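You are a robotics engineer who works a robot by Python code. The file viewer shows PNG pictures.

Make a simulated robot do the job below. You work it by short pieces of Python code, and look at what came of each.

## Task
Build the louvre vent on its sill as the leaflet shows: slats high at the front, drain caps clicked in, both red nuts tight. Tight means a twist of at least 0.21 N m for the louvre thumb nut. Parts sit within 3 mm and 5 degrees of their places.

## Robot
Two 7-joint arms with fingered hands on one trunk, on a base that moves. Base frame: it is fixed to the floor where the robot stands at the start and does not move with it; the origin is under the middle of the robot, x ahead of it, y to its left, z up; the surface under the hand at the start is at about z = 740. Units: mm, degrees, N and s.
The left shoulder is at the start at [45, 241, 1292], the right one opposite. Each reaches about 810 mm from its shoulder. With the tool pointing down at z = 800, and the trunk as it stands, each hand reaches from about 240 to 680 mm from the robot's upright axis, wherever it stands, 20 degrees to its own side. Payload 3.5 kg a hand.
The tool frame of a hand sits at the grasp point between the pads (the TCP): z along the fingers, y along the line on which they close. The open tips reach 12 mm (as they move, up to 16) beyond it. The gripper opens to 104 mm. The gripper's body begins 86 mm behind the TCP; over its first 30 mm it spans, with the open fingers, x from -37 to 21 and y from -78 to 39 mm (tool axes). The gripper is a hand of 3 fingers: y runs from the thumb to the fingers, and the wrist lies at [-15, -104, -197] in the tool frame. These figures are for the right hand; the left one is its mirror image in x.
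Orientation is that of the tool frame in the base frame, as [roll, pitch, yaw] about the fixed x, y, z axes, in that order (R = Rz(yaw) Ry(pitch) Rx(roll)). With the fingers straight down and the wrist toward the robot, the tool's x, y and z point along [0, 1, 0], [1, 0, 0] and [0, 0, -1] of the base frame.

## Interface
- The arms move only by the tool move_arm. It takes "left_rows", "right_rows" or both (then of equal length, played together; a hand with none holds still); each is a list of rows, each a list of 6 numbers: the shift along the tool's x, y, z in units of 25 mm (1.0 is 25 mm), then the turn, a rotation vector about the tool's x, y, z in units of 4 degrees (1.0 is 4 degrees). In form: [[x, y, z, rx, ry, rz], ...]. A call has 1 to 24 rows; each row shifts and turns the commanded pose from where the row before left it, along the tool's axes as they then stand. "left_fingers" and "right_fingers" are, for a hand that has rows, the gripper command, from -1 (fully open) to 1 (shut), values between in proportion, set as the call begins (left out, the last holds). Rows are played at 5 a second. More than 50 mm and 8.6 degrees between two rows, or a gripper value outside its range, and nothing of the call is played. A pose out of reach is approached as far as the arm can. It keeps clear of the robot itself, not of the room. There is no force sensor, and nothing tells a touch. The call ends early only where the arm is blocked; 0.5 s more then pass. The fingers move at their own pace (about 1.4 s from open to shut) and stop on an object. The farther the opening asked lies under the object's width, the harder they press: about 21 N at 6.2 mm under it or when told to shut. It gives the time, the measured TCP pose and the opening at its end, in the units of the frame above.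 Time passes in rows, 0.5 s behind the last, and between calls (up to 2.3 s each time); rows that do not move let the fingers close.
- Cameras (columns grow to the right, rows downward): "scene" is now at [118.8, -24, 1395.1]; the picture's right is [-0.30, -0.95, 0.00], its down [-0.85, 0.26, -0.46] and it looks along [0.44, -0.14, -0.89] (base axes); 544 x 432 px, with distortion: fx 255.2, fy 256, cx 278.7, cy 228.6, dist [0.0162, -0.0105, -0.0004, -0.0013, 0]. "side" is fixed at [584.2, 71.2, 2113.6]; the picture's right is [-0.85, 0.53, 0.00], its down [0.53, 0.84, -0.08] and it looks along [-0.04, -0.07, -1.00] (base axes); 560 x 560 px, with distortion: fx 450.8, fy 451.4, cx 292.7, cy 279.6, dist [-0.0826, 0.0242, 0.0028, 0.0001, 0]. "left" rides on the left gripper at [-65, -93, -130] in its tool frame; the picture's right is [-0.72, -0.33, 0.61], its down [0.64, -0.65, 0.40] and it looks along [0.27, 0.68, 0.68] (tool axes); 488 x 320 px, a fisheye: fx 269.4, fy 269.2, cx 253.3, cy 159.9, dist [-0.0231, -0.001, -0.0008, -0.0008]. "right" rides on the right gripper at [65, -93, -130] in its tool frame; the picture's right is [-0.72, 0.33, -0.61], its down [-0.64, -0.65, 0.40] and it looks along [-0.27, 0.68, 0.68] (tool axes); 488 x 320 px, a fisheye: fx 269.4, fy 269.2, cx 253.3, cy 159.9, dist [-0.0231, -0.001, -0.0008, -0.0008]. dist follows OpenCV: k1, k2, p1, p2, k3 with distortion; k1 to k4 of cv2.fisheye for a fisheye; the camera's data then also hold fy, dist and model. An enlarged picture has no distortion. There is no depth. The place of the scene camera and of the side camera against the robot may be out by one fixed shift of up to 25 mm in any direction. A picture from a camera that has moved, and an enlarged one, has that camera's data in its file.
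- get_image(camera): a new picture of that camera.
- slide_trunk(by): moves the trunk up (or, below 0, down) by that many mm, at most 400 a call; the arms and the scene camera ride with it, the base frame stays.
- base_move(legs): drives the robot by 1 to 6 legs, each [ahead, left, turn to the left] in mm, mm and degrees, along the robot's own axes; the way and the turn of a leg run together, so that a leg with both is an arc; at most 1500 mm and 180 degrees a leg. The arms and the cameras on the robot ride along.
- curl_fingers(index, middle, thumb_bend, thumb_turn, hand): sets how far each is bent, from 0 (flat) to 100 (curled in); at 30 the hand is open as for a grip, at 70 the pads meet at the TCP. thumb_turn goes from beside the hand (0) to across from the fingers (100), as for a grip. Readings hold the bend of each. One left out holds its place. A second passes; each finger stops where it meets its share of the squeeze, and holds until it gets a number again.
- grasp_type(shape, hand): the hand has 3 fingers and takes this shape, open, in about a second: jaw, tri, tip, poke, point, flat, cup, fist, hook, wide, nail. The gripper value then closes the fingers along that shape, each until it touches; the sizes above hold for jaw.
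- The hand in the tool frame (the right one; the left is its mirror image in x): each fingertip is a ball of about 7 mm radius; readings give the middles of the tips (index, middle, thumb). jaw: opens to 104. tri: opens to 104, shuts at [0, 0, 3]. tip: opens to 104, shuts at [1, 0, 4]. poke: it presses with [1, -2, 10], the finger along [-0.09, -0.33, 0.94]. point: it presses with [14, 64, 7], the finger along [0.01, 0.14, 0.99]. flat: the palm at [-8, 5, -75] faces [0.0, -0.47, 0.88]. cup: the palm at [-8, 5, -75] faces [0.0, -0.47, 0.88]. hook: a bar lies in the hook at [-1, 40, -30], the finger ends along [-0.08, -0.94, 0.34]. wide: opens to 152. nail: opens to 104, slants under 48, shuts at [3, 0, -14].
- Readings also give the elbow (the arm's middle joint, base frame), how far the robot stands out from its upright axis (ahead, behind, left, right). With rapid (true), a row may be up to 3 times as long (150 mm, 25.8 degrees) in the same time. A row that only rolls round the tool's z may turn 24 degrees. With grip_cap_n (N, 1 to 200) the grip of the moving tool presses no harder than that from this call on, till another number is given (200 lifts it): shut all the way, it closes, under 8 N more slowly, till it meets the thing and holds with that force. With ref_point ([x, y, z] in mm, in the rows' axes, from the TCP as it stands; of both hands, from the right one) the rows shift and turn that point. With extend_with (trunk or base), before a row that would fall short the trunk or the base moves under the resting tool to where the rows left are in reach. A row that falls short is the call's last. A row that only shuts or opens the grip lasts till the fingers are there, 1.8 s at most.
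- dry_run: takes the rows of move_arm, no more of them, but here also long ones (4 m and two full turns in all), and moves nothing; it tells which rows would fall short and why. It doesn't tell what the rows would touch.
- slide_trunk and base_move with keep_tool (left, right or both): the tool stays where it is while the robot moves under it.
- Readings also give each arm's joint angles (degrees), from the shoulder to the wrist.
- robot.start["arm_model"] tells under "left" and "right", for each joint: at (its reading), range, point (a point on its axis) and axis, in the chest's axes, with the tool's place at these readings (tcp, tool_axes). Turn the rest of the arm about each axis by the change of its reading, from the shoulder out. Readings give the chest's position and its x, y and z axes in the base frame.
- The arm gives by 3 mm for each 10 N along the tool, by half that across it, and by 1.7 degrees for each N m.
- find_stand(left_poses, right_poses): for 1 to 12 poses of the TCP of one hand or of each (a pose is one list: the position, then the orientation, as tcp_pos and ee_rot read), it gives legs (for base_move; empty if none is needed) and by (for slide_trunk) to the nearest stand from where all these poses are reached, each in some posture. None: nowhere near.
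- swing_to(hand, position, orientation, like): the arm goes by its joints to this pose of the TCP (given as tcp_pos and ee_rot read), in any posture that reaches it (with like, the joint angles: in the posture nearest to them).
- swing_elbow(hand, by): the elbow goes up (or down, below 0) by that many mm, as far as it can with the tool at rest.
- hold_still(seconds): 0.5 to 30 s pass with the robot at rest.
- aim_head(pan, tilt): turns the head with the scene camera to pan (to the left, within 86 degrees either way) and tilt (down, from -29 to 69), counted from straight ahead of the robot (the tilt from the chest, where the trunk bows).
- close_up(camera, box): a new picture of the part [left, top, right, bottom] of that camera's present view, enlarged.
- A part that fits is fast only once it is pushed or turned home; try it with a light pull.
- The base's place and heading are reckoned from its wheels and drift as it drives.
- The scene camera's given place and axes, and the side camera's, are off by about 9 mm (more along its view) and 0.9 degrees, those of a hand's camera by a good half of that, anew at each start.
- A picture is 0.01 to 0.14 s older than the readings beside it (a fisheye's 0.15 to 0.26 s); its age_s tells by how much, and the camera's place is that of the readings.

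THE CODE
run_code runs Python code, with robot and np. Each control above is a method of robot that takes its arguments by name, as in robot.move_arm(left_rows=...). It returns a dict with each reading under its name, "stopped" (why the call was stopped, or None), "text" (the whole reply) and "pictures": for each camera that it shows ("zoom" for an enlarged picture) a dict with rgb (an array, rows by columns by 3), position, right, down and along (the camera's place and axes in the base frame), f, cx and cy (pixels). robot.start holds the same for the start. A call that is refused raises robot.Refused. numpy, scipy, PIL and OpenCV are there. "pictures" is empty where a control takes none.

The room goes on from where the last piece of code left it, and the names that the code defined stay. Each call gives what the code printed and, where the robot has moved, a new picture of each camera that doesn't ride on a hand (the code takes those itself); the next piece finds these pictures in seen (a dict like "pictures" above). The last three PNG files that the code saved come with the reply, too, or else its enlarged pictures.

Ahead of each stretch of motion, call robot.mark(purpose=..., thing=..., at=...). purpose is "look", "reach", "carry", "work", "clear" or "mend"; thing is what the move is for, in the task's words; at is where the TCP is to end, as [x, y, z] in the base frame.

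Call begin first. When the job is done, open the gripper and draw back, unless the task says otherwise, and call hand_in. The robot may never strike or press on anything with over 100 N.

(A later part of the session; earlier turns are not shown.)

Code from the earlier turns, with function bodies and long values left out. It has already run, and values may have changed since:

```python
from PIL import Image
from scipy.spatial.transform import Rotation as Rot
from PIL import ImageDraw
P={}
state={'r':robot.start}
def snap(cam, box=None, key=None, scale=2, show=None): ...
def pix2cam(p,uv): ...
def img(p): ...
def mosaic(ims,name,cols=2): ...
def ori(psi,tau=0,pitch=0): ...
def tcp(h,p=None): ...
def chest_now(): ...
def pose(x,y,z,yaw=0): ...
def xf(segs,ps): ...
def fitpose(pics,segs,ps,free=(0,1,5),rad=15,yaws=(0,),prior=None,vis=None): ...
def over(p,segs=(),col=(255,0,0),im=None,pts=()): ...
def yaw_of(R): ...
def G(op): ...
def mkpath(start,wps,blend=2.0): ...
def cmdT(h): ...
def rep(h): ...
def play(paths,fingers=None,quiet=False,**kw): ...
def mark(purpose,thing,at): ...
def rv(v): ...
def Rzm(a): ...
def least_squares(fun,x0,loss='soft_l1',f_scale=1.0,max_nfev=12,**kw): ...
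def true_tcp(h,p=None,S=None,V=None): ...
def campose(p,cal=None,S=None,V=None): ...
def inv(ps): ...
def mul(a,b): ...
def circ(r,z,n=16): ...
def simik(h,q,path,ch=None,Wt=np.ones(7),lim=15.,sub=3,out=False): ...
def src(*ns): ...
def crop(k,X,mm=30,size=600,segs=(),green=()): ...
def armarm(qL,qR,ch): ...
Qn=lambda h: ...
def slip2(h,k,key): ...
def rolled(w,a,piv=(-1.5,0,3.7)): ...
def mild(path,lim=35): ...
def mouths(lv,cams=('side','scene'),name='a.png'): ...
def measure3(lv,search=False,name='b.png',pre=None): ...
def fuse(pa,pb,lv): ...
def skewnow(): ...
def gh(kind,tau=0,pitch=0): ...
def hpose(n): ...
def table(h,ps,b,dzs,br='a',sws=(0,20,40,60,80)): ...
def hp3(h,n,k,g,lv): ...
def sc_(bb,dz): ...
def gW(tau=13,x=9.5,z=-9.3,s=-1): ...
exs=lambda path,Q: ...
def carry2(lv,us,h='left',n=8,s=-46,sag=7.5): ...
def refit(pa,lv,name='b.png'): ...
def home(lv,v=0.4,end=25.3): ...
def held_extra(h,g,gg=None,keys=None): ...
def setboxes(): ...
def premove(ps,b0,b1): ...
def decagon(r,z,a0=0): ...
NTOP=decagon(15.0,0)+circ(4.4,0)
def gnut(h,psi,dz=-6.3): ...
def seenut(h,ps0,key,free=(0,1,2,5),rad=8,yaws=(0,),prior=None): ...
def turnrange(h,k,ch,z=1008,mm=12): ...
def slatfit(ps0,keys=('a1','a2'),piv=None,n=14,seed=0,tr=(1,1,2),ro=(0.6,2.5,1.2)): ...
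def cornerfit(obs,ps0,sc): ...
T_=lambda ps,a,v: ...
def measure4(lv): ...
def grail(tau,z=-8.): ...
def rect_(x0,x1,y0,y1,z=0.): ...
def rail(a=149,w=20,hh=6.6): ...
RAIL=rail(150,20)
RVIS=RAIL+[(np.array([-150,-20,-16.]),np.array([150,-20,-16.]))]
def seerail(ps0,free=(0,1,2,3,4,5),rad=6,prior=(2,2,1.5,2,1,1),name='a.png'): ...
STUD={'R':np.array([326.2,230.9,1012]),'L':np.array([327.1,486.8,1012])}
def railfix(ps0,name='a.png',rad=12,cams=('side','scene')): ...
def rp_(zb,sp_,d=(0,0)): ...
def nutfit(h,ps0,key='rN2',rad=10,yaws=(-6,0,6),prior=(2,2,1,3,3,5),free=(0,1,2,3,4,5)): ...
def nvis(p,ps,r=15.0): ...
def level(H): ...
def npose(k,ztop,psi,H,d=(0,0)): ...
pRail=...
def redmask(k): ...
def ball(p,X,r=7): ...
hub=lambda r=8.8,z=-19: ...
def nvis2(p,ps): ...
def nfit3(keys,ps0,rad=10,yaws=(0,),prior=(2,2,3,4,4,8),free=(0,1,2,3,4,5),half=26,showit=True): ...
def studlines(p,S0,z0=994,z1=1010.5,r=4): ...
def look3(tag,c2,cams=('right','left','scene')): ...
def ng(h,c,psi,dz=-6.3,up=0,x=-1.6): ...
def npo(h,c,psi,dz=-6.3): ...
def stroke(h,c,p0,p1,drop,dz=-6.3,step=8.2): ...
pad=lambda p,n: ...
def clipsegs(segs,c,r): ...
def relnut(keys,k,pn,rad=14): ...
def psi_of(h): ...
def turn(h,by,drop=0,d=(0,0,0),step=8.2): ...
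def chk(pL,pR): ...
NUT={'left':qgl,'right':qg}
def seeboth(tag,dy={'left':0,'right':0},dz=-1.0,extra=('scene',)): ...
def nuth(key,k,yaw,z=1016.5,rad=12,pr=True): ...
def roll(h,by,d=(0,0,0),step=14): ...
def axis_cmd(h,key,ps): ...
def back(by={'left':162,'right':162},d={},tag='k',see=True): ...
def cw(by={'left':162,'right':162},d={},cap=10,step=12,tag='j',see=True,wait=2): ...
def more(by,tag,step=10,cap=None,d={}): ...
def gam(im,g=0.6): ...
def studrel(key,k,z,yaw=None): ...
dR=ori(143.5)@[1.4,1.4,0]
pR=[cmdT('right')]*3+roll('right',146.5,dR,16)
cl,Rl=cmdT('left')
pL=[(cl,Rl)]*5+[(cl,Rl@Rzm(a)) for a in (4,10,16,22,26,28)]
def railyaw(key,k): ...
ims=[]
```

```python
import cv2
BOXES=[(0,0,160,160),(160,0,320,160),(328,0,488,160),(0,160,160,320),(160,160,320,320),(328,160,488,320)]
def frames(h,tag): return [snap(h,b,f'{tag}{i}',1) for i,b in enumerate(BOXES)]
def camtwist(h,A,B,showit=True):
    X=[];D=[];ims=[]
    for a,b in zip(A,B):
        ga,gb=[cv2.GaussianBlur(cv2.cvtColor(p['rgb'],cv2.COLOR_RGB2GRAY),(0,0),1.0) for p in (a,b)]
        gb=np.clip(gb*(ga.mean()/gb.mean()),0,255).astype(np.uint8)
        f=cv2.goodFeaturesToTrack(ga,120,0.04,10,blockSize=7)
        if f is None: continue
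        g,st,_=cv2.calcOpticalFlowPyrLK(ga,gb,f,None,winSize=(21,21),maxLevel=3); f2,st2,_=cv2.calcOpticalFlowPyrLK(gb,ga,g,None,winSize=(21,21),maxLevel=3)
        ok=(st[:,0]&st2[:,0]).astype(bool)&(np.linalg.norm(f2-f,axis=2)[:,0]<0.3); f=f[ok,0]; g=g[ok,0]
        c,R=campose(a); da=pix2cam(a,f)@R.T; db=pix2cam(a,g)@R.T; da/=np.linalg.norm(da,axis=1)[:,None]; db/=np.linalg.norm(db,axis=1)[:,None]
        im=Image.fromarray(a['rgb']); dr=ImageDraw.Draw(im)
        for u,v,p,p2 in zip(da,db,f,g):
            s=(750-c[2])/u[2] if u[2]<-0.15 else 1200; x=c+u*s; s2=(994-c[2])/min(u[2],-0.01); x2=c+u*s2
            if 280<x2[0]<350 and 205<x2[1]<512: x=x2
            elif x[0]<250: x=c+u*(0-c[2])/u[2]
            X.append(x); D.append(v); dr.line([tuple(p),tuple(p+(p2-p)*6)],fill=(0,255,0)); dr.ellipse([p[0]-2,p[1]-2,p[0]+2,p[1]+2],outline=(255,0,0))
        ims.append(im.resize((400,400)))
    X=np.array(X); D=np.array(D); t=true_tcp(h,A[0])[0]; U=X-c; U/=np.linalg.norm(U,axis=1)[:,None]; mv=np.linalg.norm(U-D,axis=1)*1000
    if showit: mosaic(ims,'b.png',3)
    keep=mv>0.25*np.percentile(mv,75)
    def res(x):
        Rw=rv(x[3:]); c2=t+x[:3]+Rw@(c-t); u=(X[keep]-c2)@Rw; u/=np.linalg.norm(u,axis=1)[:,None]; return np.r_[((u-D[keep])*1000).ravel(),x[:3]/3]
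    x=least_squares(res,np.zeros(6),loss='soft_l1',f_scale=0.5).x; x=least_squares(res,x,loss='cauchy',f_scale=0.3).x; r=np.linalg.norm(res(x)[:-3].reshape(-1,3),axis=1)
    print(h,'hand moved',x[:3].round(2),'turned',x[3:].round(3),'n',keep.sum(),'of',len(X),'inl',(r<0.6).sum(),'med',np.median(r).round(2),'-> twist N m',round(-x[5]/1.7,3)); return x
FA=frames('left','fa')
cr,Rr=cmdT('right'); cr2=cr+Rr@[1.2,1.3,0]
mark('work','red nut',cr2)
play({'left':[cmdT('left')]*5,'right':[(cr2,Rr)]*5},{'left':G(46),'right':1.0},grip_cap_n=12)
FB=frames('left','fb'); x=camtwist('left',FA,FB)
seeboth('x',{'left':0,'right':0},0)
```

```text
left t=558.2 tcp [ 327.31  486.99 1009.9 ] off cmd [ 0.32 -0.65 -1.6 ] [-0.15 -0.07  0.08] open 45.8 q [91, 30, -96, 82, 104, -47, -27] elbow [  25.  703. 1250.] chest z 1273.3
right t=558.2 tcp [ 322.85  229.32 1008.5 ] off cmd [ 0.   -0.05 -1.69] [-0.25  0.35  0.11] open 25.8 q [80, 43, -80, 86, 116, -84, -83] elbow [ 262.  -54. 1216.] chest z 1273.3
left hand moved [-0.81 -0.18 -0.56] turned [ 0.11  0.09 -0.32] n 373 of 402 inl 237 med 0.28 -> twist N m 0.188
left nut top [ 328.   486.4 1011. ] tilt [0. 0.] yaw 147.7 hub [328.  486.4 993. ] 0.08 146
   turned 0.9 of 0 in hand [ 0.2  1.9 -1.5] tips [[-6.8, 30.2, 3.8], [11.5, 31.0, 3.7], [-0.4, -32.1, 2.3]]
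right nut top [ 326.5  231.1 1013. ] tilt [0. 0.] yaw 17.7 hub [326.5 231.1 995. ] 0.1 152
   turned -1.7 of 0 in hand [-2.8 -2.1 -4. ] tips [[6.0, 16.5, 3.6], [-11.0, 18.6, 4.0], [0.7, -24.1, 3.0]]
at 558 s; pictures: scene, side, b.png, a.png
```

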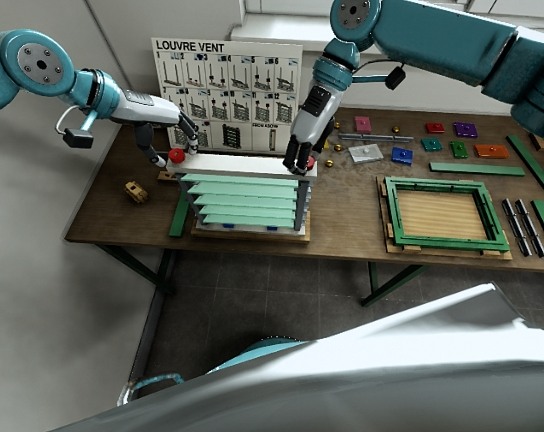

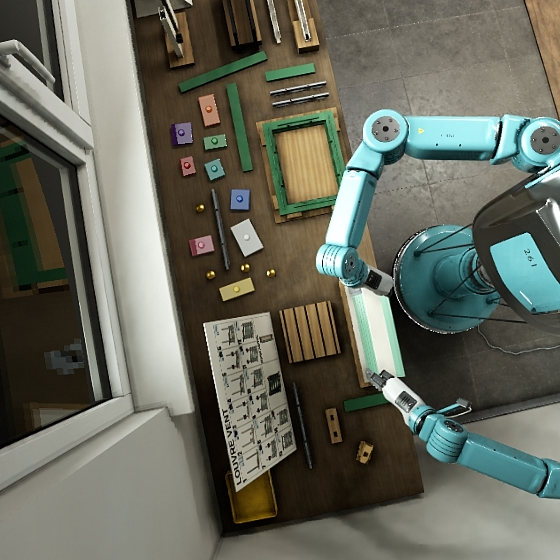

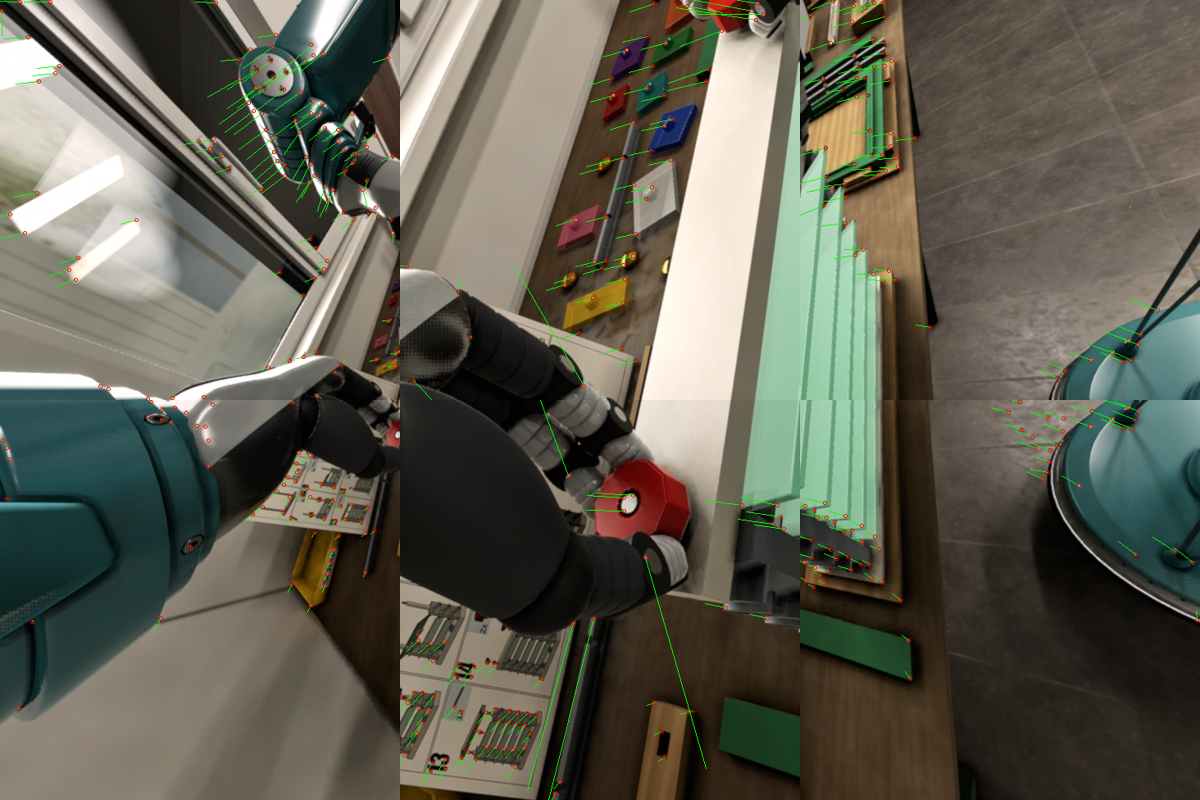

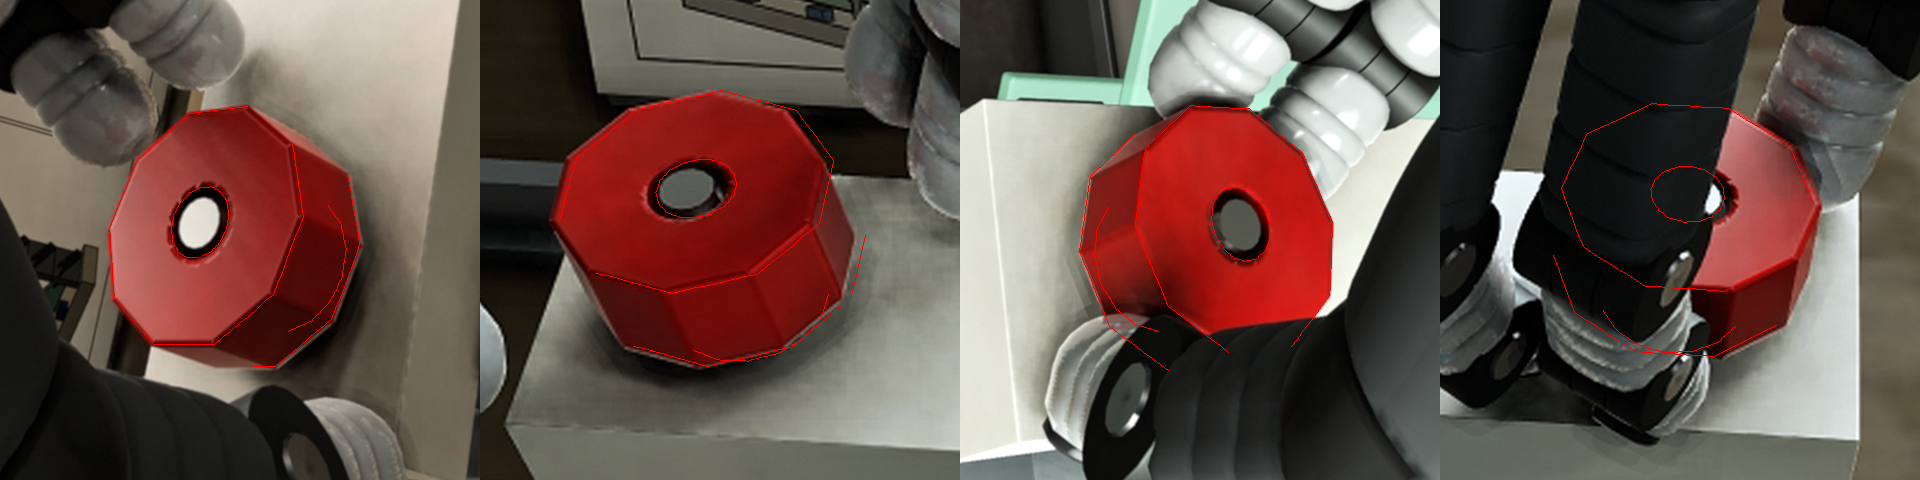

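```python
XY={'left':np.array([1.6,-1.2]),'right':np.array([-2.3,-1.5])}
cl,Rl=cmdT('left'); tgt=np.r_[326.8,486.9,cl[2]]-ori(24)@np.r_[XY['left'],0]; print(tgt-cl)
pL=roll('left',24-psi_of('left'),tgt-cl,14); pR=turn('right',-140,0.3); chk(pL,pR)
mark('work','red nut',pR[-1][0])
play({'left':pL,'right':pR+[pR[-1]]*2})
seeboth('y',{'left':0,'right':-140},0)
for k,s,z in (('yle','L',1011.9),('yri','R',1012.1)): print(k,np.round(studrel(k,s,z)[:-1],2))
```

```text
[ 1.56 -1.71  0.  ]
arm-arm 56 [  97.   21. -105.   99.   52.  -73.   92.] [ 74.  46. -81. 129.  38. -98.  95.]
left t=563.3 tcp [ 328.82  485.52 1011.1 ] off cmd [ 0.27 -0.4  -0.4 ] [-0.23 -0.04  0.02] open 46.0 q [98, 21, -106, 99, 52, -73, 92] elbow [  54.  668. 1280.] chest z 1273.2
right t=563.3 tcp [ 328.07  240.15 1012.7 ] off cmd [1.3  7.44 2.81] [ 0.92 -0.18  0.31] open 5.9 q [76, 45, -82, 128, 39, -97, 96] elbow [ 257.  -62. 1198.] chest z 1273.2
left nut top [ 324.9  483.4 1013.9] tilt [0. 0.] yaw 147.9 hub [324.9 483.4 995.9] 0.09 124
   turned 0.1 of 0 in hand [-0.8 -3.8 -4.4] tips [[-6.8, 30.2, 3.8], [10.8, 29.8, 3.8], [-0.4, -32.1, 2.3]]
right nut top [ 327.4  231.9 1013.4] tilt [0. 0.] yaw -112.4 hub [327.4 231.9 995.4] 0.14 89
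   turned -130.1 of -140 in hand [-8.  -1.5 -1.1] tips [[4.8, 3.3, 2.5], [-11.9, 11.7, 5.0], [4.8, -4.7, -0.1]]
yle [-0.87 -0.02  3.75  0.09  0.05 30.  ]
yri [ 1.65  0.68 28.42  0.16  0.12  7.  ]
at 563 s; pictures: scene, side, a.png
```

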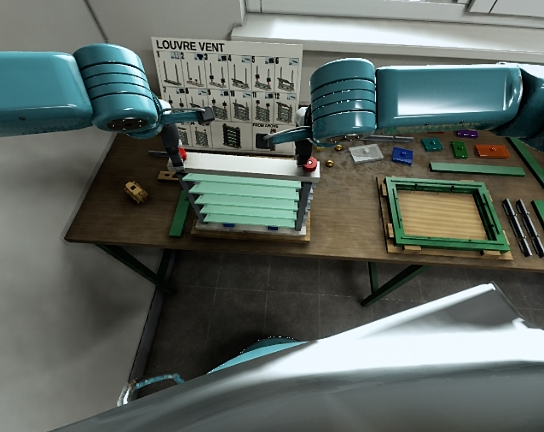

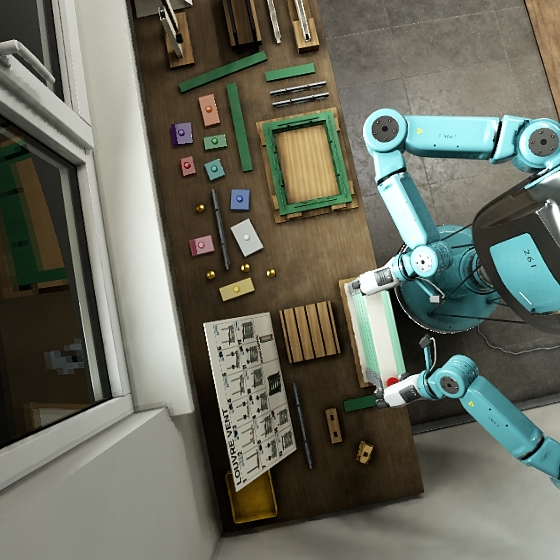

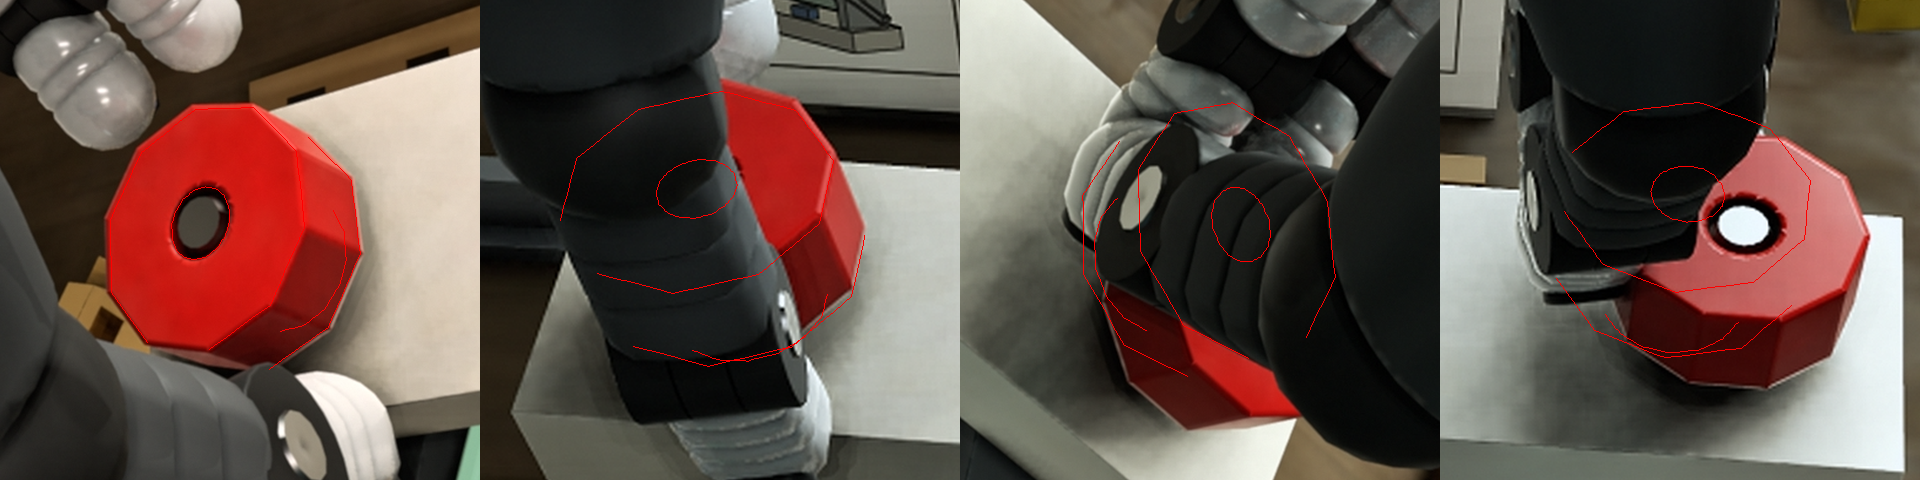

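```python
p=snap('scene',[150,120,340,270],'m1',2); p=snap('side',[320,260,440,410],'m2',2)
mosaic([over('m1',xf(RAIL,pRail)),over('m2',xf(RAIL,pRail))],'b.png',2)
ps=railfix((pRail[0]+[-3,-5,0],pRail[1])); print(ps[0]-pRail[0],Rot.from_matrix(ps[1]@pRail[1].T).as_rotvec(degrees=True)); print(state['r']['right_bend'])
```

```text
side+scene [-0.8  -3.44  3.07] [ 0.82  0.85 -0.3 ] 0.14 631
  hole R [ -3.34  -8.29 -32.47]
  hole L [ -2.63  -8.22 -28.91]
[-3.8  -8.44  3.07] [ 0.84 -0.82 -0.3 ]
[72.0, 66.0, 67.0, 100.0]
at 563 s; pictures: a.png
```

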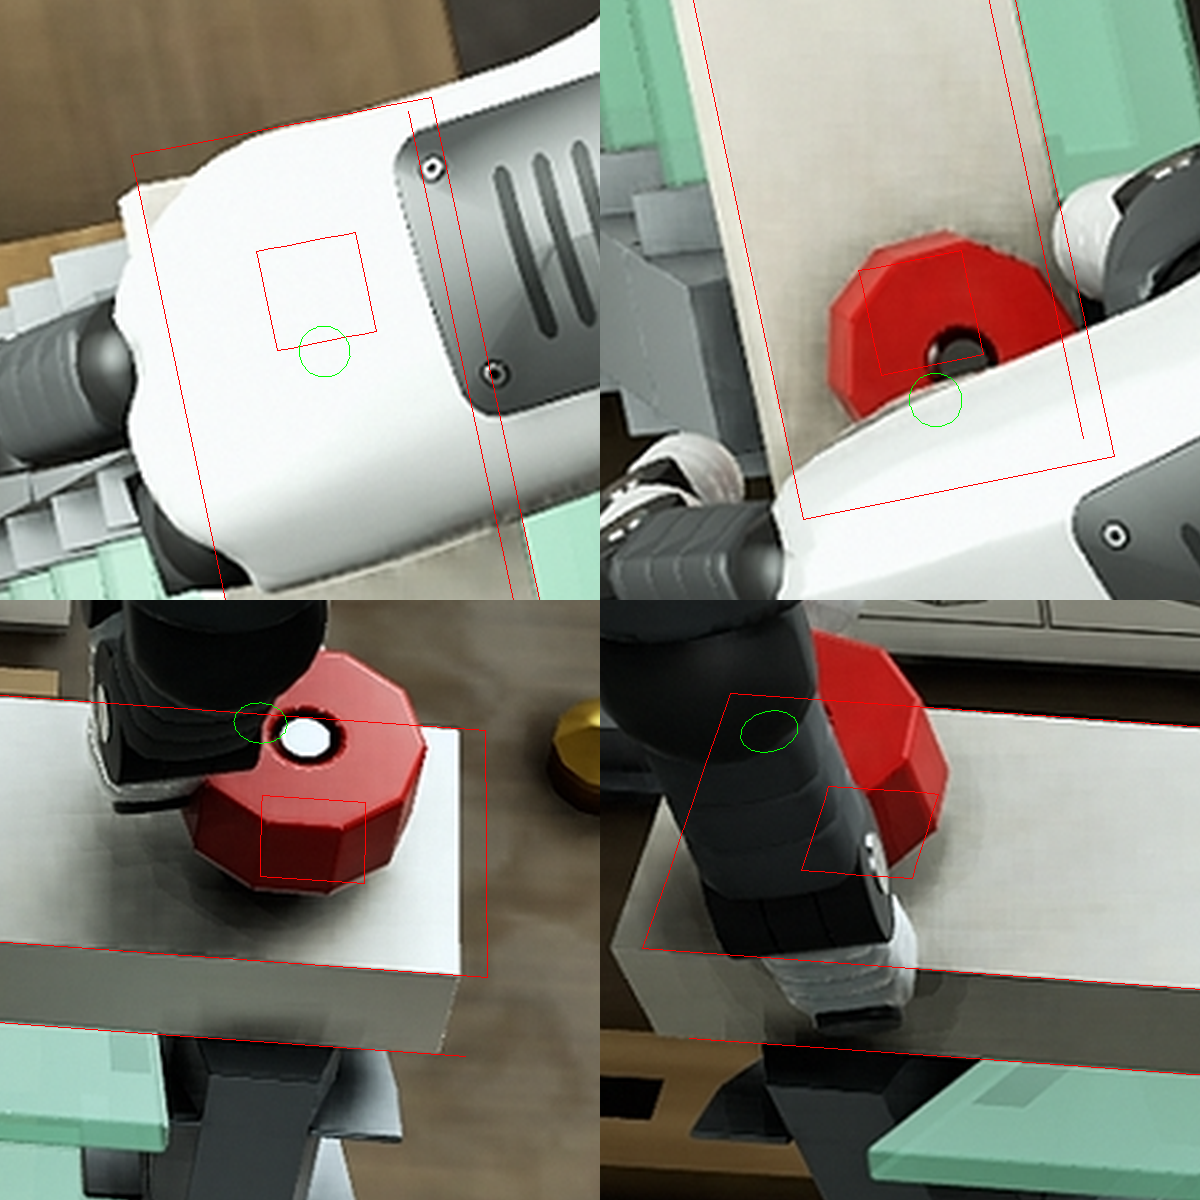

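```python
mark('mend','red nut',cmdT('right')[0])
play({'right':[cmdT('right')]*3},{'right':G(46)})
ps=railfix(pRail,'b.png'); print(ps[0]-pRail[0],Rot.from_matrix(ps[1]@pRail[1].T).as_rotvec(degrees=True))
NUT['right']=pose(326.3,230.8,1012.2,17.7-70); NUT['left']=pose(327.1,486.8,1011.8,147.7)
seeboth('z',{'left':0,'right':0},0)
for k,s,z in (('zle','L',1011.9),('zri','R',1012.1)): print(k,np.round(studrel(k,s,z)[:-1],2))
```

```text
right t=565.2 tcp [ 330.99  243.17 1014.3 ] off cmd [ 4.22 10.46  4.41] [ 1.53 -0.35 -0.99] open 53.4 q [76, 45, -82, 128, 39, -98, 96] elbow [ 260.  -63. 1201.] chest z 1273.6
side+scene [-0.38  1.07 -5.69] [ 1.42  0.73 -0.14] 0.26 386
  hole R [  0.61   1.18 -40.96]
  hole L [  0.6    1.26 -37.93]
[-0.38  1.07 -5.69] [ 0.73 -1.42 -0.14]
left nut top [ 325.4  486.2 1010.3] tilt [0. 0.] yaw 137.0 hub [325.4 486.2 992.3] 0.1 26
   turned -10.7 of 0 in hand [ 2.1  1.3 -1. ] tips [[-6.8, 30.2, 3.8], [10.8, 29.8, 3.8], [0.2, -35.6, 2.5]]
right nut top [ 325.7  229.8 1007.5] tilt [0. 0.] yaw -45.5 hub [325.7 229.8 989.5] 0.16 42
   turned 6.8 of 0 in hand [-12.8  -6.1   6.6] tips [[6.1, 29.9, 4.4], [-10.8, 29.8, 4.0], [4.8, -29.3, 2.3]]
zle [ 2.3   0.85 26.27  0.11  0.09 10.  ]
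zri [-1.12 -1.27 35.82  0.13  0.09  7.  ]
at 570 s; pictures: scene, side, b.png, a.png
```

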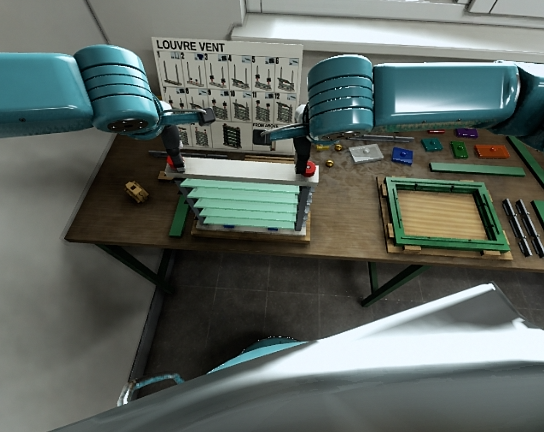

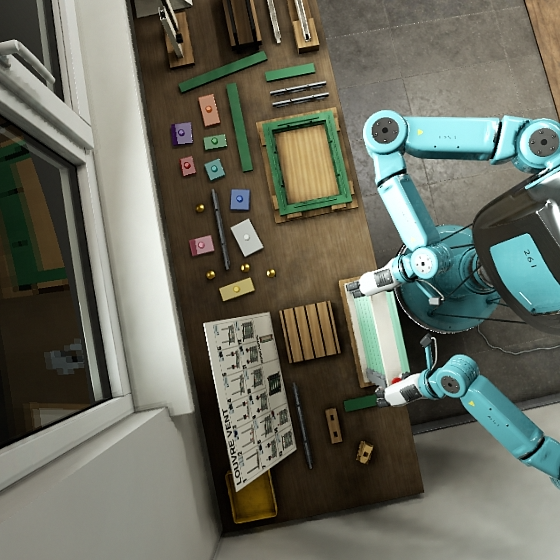

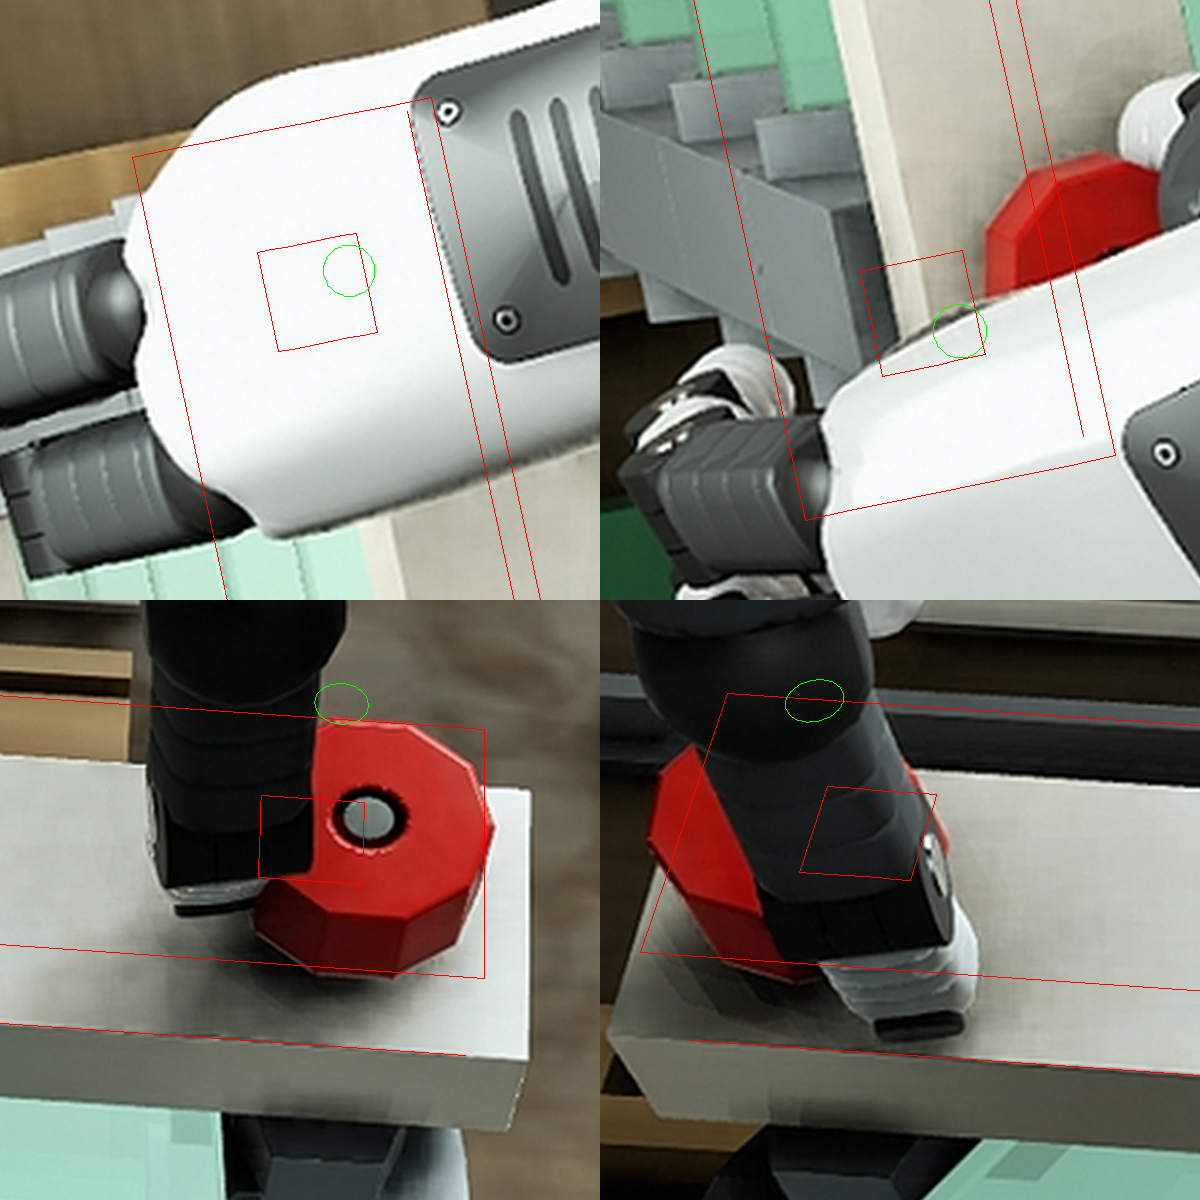

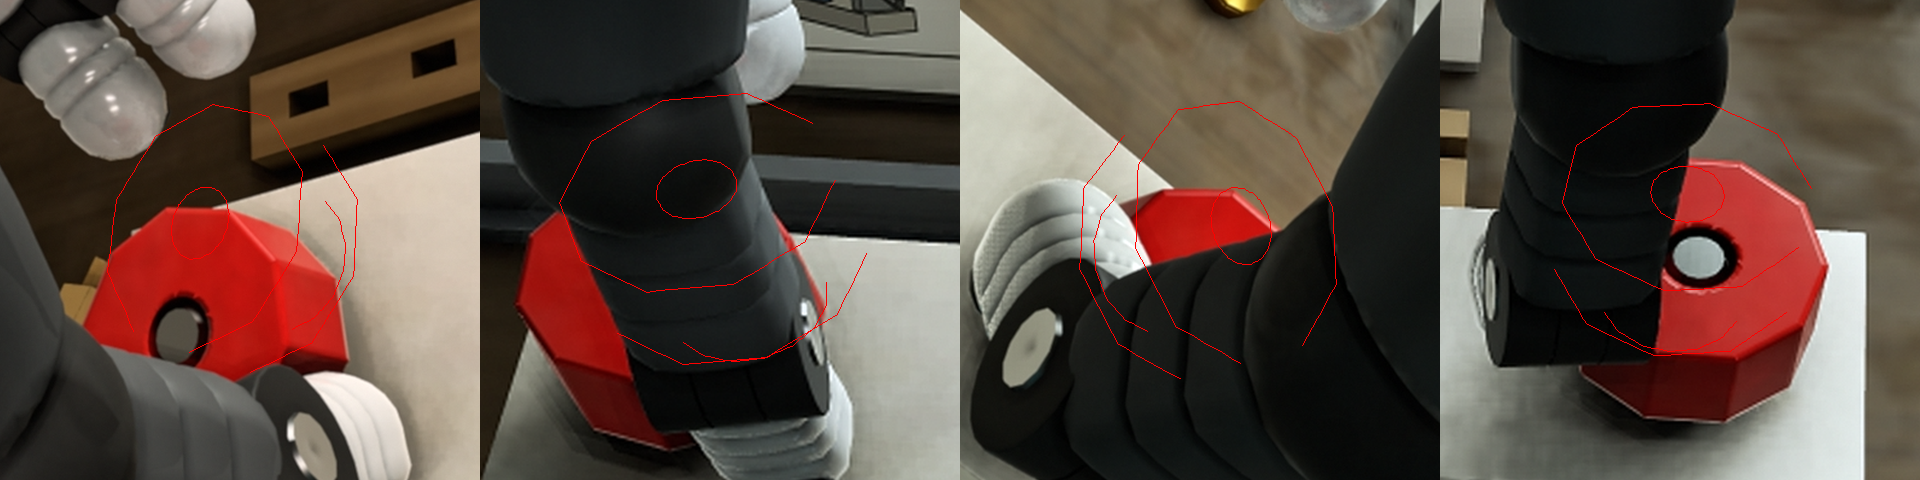

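```python
keys=['qside128','qside-128','qscene128','qscene-128']
best=None
for du in (-24,-20,-16):
    p0=(pRail[0]+[du,-6,3],rv(np.array([0.9,du/4.4,0]))@pRail[1])
    ps,e,c=fitpose(keys,RVIS,p0,free=(0,1,2,3,4,5),rad=14,prior=(3,3,3,1,1,1)); print(du,(ps[0]-pRail[0]).round(1),Rot.from_matrix(ps[1]@pRail[1].T).as_rotvec(degrees=True).round(2),round(e,2),c)
    if best is None or c>best[0]: best=(c,ps)
pT=best[1]; nut={k:mul(pT,mul(inv(pRail),pose(*STUD[k]))) for k in STUD}; print({k:v[0].round(1) for k,v in nut.items()})
mosaic([crop(k,pT[0]+pT[1]@[x,0,0],45,560,xf(RVIS,pT),xf(NTOP,nut['R' if x>0 else 'L'])) for k,x in zip(keys,(128,-128,128,-128))],'a.png',2)
snap('scene',[150,130,340,260],'m1',2); img('m1').save('b.png')
for h in ('left','right'):
    t,R=tcp(h); print(h,t,[(t+R@x).round(1) for x in np.array(state['r'][h+'_fingertips'])],cmdT(h)[0])
```

```text
-24 [-20.   -2.7   4.3] [ 0.07 -4.36 -0.66] 0.23 675
-20 [-20.   -6.6   4.3] [ 0.15 -4.21 -0.62] 0.23 640
-16 [-20.   -6.6   4.3] [ 0.15 -4.21 -0.61] 0.24 640
{'R': array([ 303.4,  228.2, 1016. ]), 'L': array([ 307.2,  484.1, 1016.5])}
left [ 325.71  484.99 1010.1 ] [array([ 356. ,  490.9, 1006. ]), array([ 348.6,  506.9, 1005.9]), array([ 293. ,  470.8, 1008. ])] [ 328.55  485.93 1011.5 ]
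right [ 330.99  243.17 1014.3 ] [array([ 360.6,  250.7, 1010.3]), array([ 361.3,  233.8, 1010.3]), array([ 301.5,  246.7, 1011.9])] [ 326.77  232.71 1009.89]
at 572 s; pictures: a.png, b.png
```

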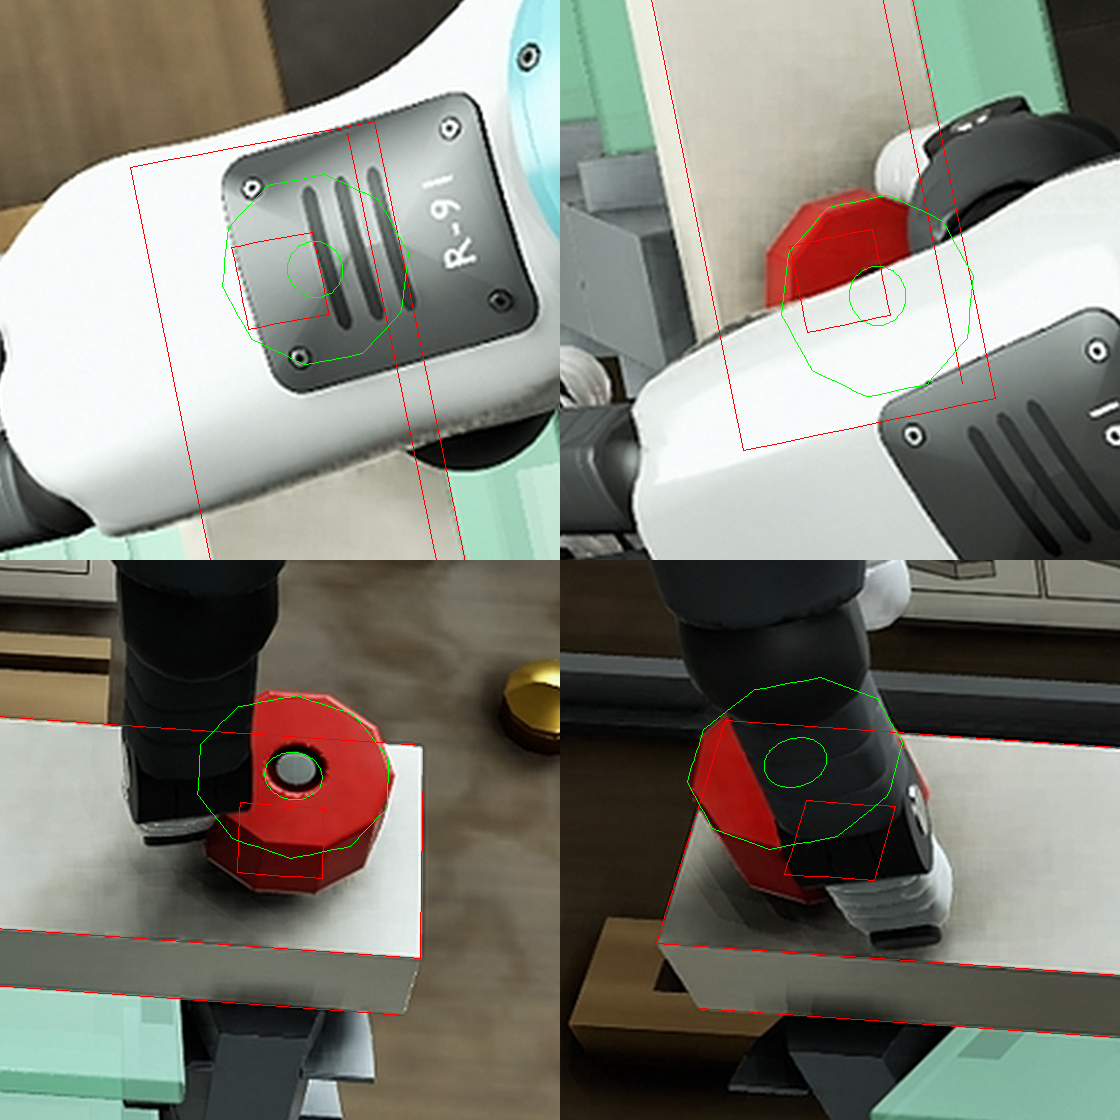

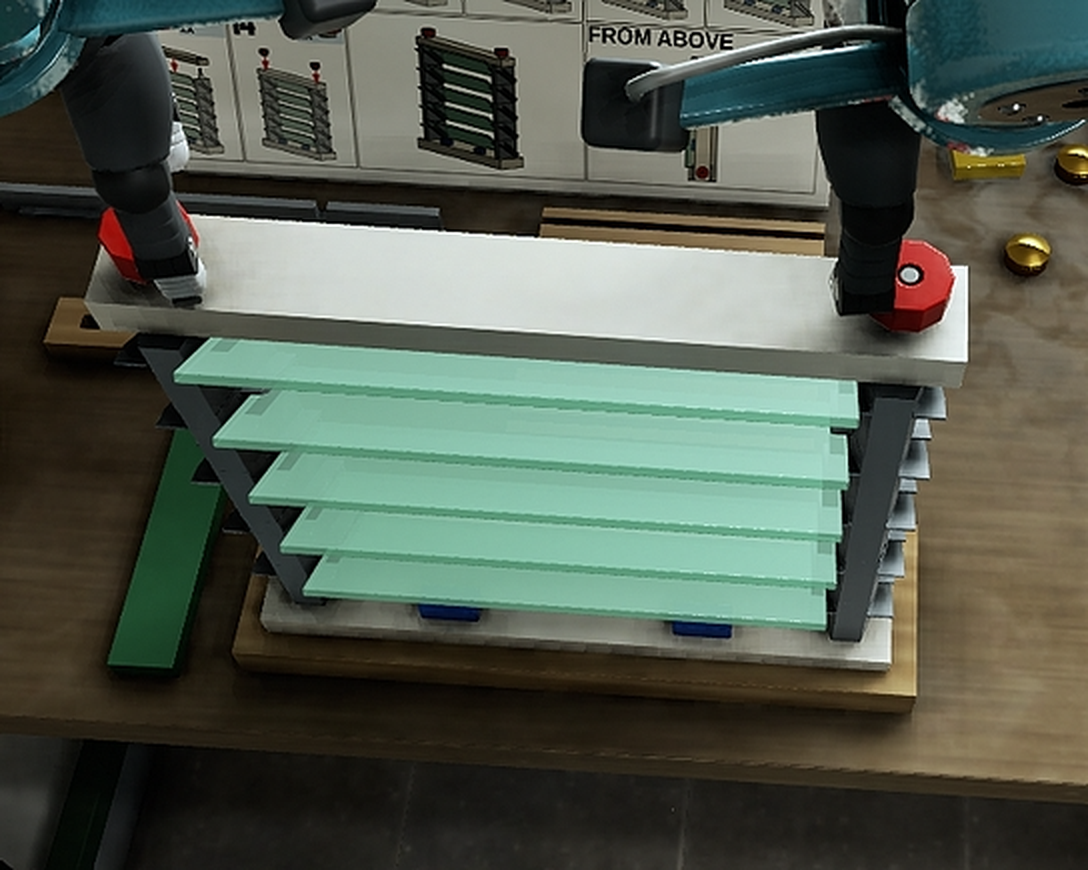

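```python
cr,Rr=cmdT('right')
pR=[(cr+np.array(d,float),Rr) for d in [(3,2.5,1),(7,4.5,2),(11,6,2.5),(15,7.5,3),(19,9,3),(22,11,3.5),(24,14,4),(25,18,4),(25,22,4)]]
chk([cmdT('left')],pR)
mark('mend','louvre vent',pR[-1][0])
play({'right':pR+[pR[-1]]*2}); rep('left')
ps=railfix(pRail,'b.png'); print(ps[0]-pRail[0],Rot.from_matrix(ps[1]@pRail[1].T).as_rotvec(degrees=True))
snap('scene',[150,130,340,260],'m1',2); img('m1').save('a.png'); print(state['r']['right_fingertips'],state['r']['left_fingertips'])
```

```text
arm-arm 27 [  98.   20. -106.   99.   53.  -73.   92.] [ 77.  42. -82. 121.  40. -95.  92.]
Traceback (most recent call last):
  File "code323", line 3, in <module>
    chk([cmdT('left')],pR)
    ~~~^^^^^^^^^^^^^^^^^^^
  File "code299", line 10, in chk
    print('arm-arm',min(aa),QL[-1][0].round(),QR[-1][0].round()); assert min(aa)>35
                                                                         ^^^^^^^^^^
AssertionError
at 572 s; pictures: none, as the robot has not moved
```

```python
mark('mend','louvre vent',pR[-1][0])
play({'right':pR+[pR[-1]]*2}); rep('left')
ps=railfix(pRail,'b.png'); print(ps[0]-pRail[0],Rot.from_matrix(ps[1]@pRail[1].T).as_rotvec(degrees=True))
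snap('scene',[150,130,340,260],'m1',2); img('m1').save('a.png'); print(state['r']['right_fingertips'],state['r']['left_fingertips'])
```

```text
right t=574.7 tcp [ 351.65  256.71 1014.3 ] off cmd [-0.12  2.    0.41] [ 0.41 -0.01 -0.28] open 47.3 q [78, 42, -83, 121, 40, -96, 93] elbow [ 264.  -48. 1204.] chest z 1271.5
left t=574.7 tcp [ 329.28  485.16 1009.9 ] off cmd [ 0.73 -0.76 -1.6 ] [-0.23 -0.04  0.02] open 44.1 q [98, 21, -106, 99, 53, -73, 92] elbow [  59.  670. 1280.] chest z 1271.5
side+scene [-0.18 -0.83  0.12] [ 0.03  0.02 -0.17] 0.15 667
  hole R [  0.34  -0.93 -33.56]
  hole L [  0.5   -0.83 -33.72]
[-0.18 -0.83  0.12] [ 0.02 -0.03 -0.17]
[[6.1, 29.9, 4.4], [-10.8, 29.8, 4.0], [-5.7, -30.9, 1.0]] [[-6.8, 30.2, 3.8], [10.8, 29.8, 3.8], [0.0, -29.8, 3.5]]
at 575 s; pictures: scene, side, b.png, a.png
```

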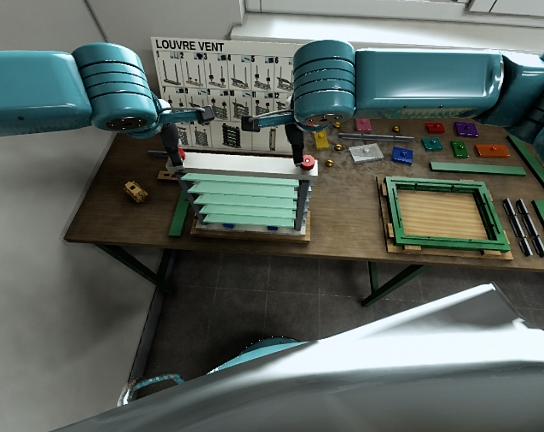

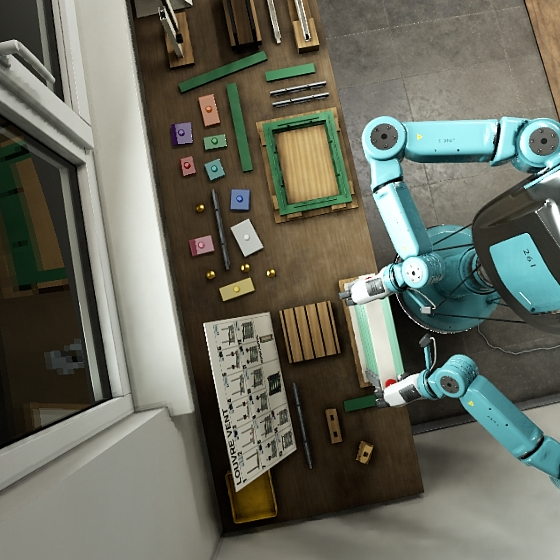

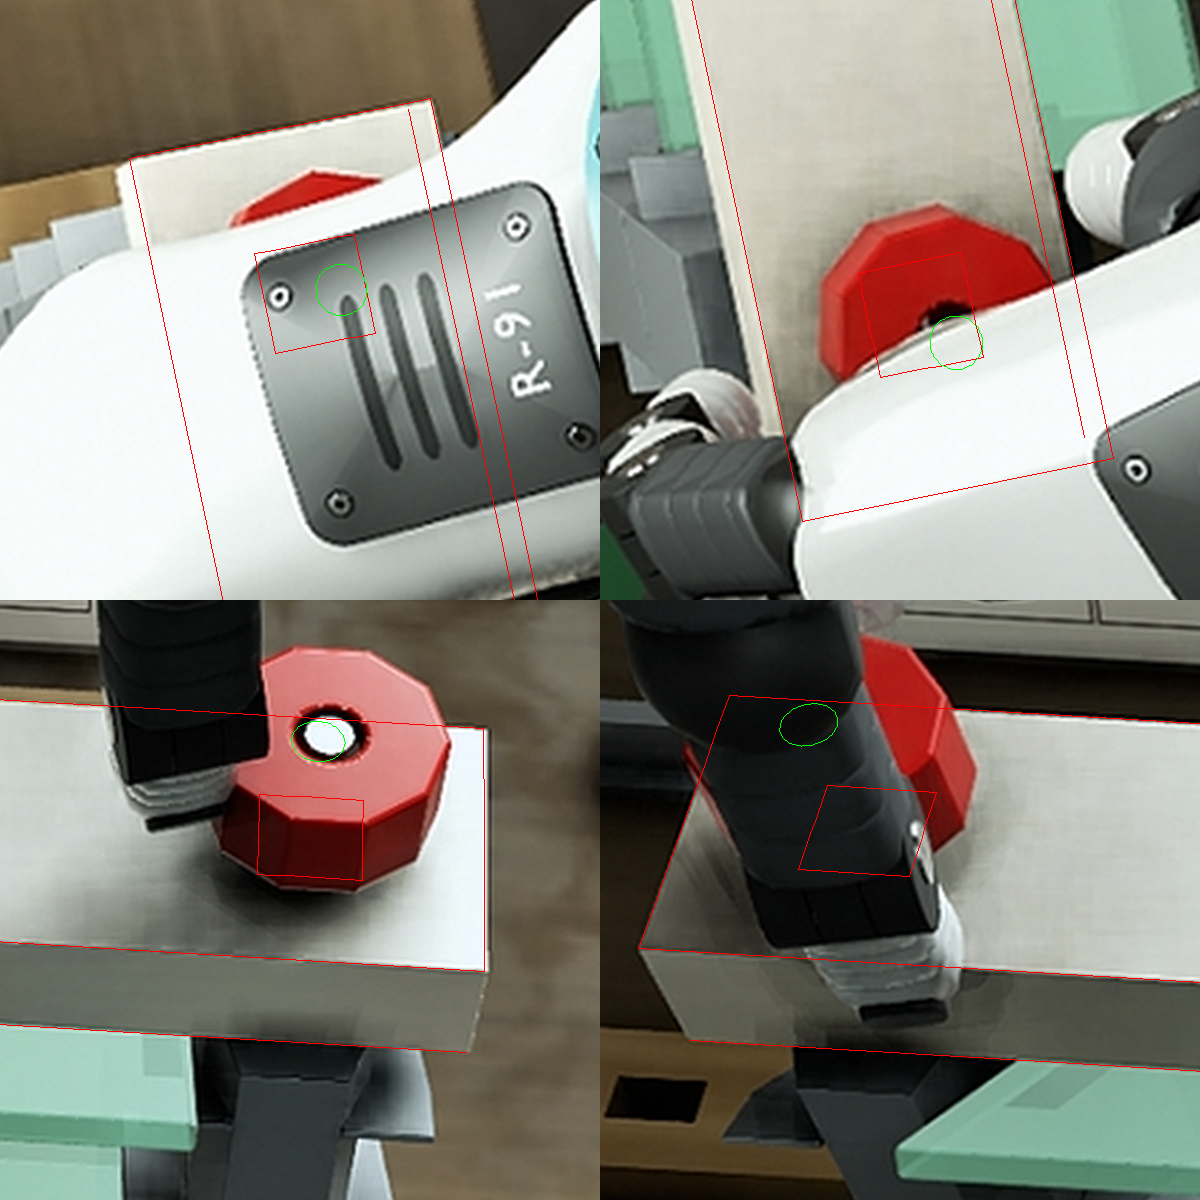

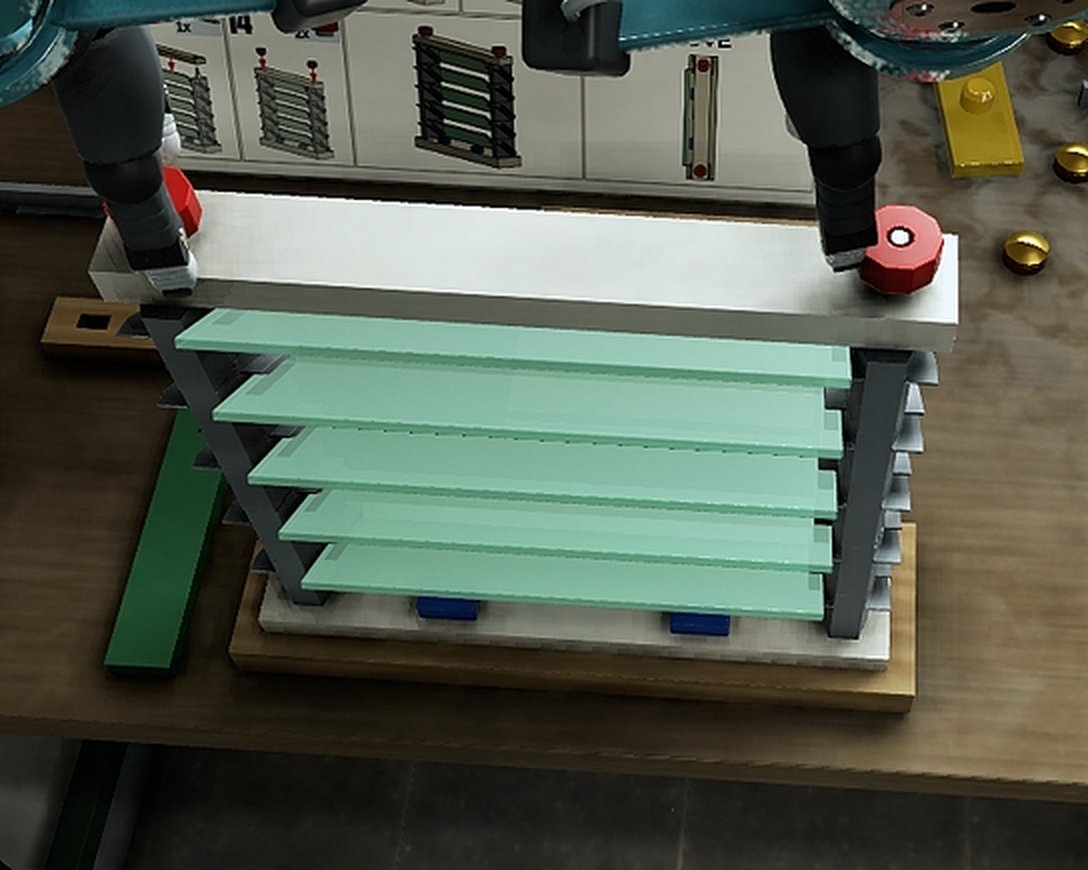

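```python
print(state['r']['right_bend'])
cr,Rr=cmdT('right'); cRn=np.array([326.4,230.1,1012.0])
w=[(cr+[0,8,0.5],Rr,5),(cr+[0,8,20],Rr,12),(np.array([326.5,229.3,1033.]),ori(90)@(ori(psi_of('right')).T@Rr))]
pR=mkpath(cmdT('right'),w,1.0)
qL=np.array(state['r']['left_joint angles']); qR=np.array(state['r']['right_joint angles']); ch=chest_now()
print([round(armarm(qL,b[0],ch)) for b in simik('right',qR,pR,ch,out=True)])
for a,b in pR: print(a.round(1),(a+b@[0,-30,3]).round(1))
```

```text
[52.0, 52.0, 50.0, 100.0]
[24, 19, 20, 26, 45, 64, 84, 103, 108, 106, 105, 104, 104, 105, 104]
[ 351.8  257.1 1014. ] [ 321.8  255.3 1011. ]
[ 351.8  261.7 1015.1] [ 321.8  259.8 1012.1]
[ 351.8  262.7 1024.4] [ 321.8  260.9 1021.4]
[ 351.2  262.  1033.2] [ 321.3  259.1 1030.2]
[ 349.   259.  1033.8] [ 319.7  252.2 1030.8]
[ 346.6  255.9 1033.7] [ 318.6  245.  1030.7]
[ 344.2  252.7 1033.6] [ 318.1  238.1 1030.6]
[ 341.9  249.6 1033.5] [ 318.   231.4 1030.5]
[ 339.5  246.5 1033.5] [ 318.5  225.1 1030.4]
[ 337.1  243.4 1033.4] [ 319.3  219.2 1030.3]
[ 334.8  240.2 1033.3] [ 320.5  213.8 1030.3]
[ 332.4  237.1 1033.2] [ 322.   209.  1030.2]
[ 330.   234.  1033.1] [ 323.7  204.7 1030.1]
[ 327.7  230.9 1033. ] [ 325.6  200.9 1030. ]
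[ 326.5  229.3 1033. ] [ 326.5  199.3 1030. ]
at 575 s; pictures: none, as the robot has not moved
```

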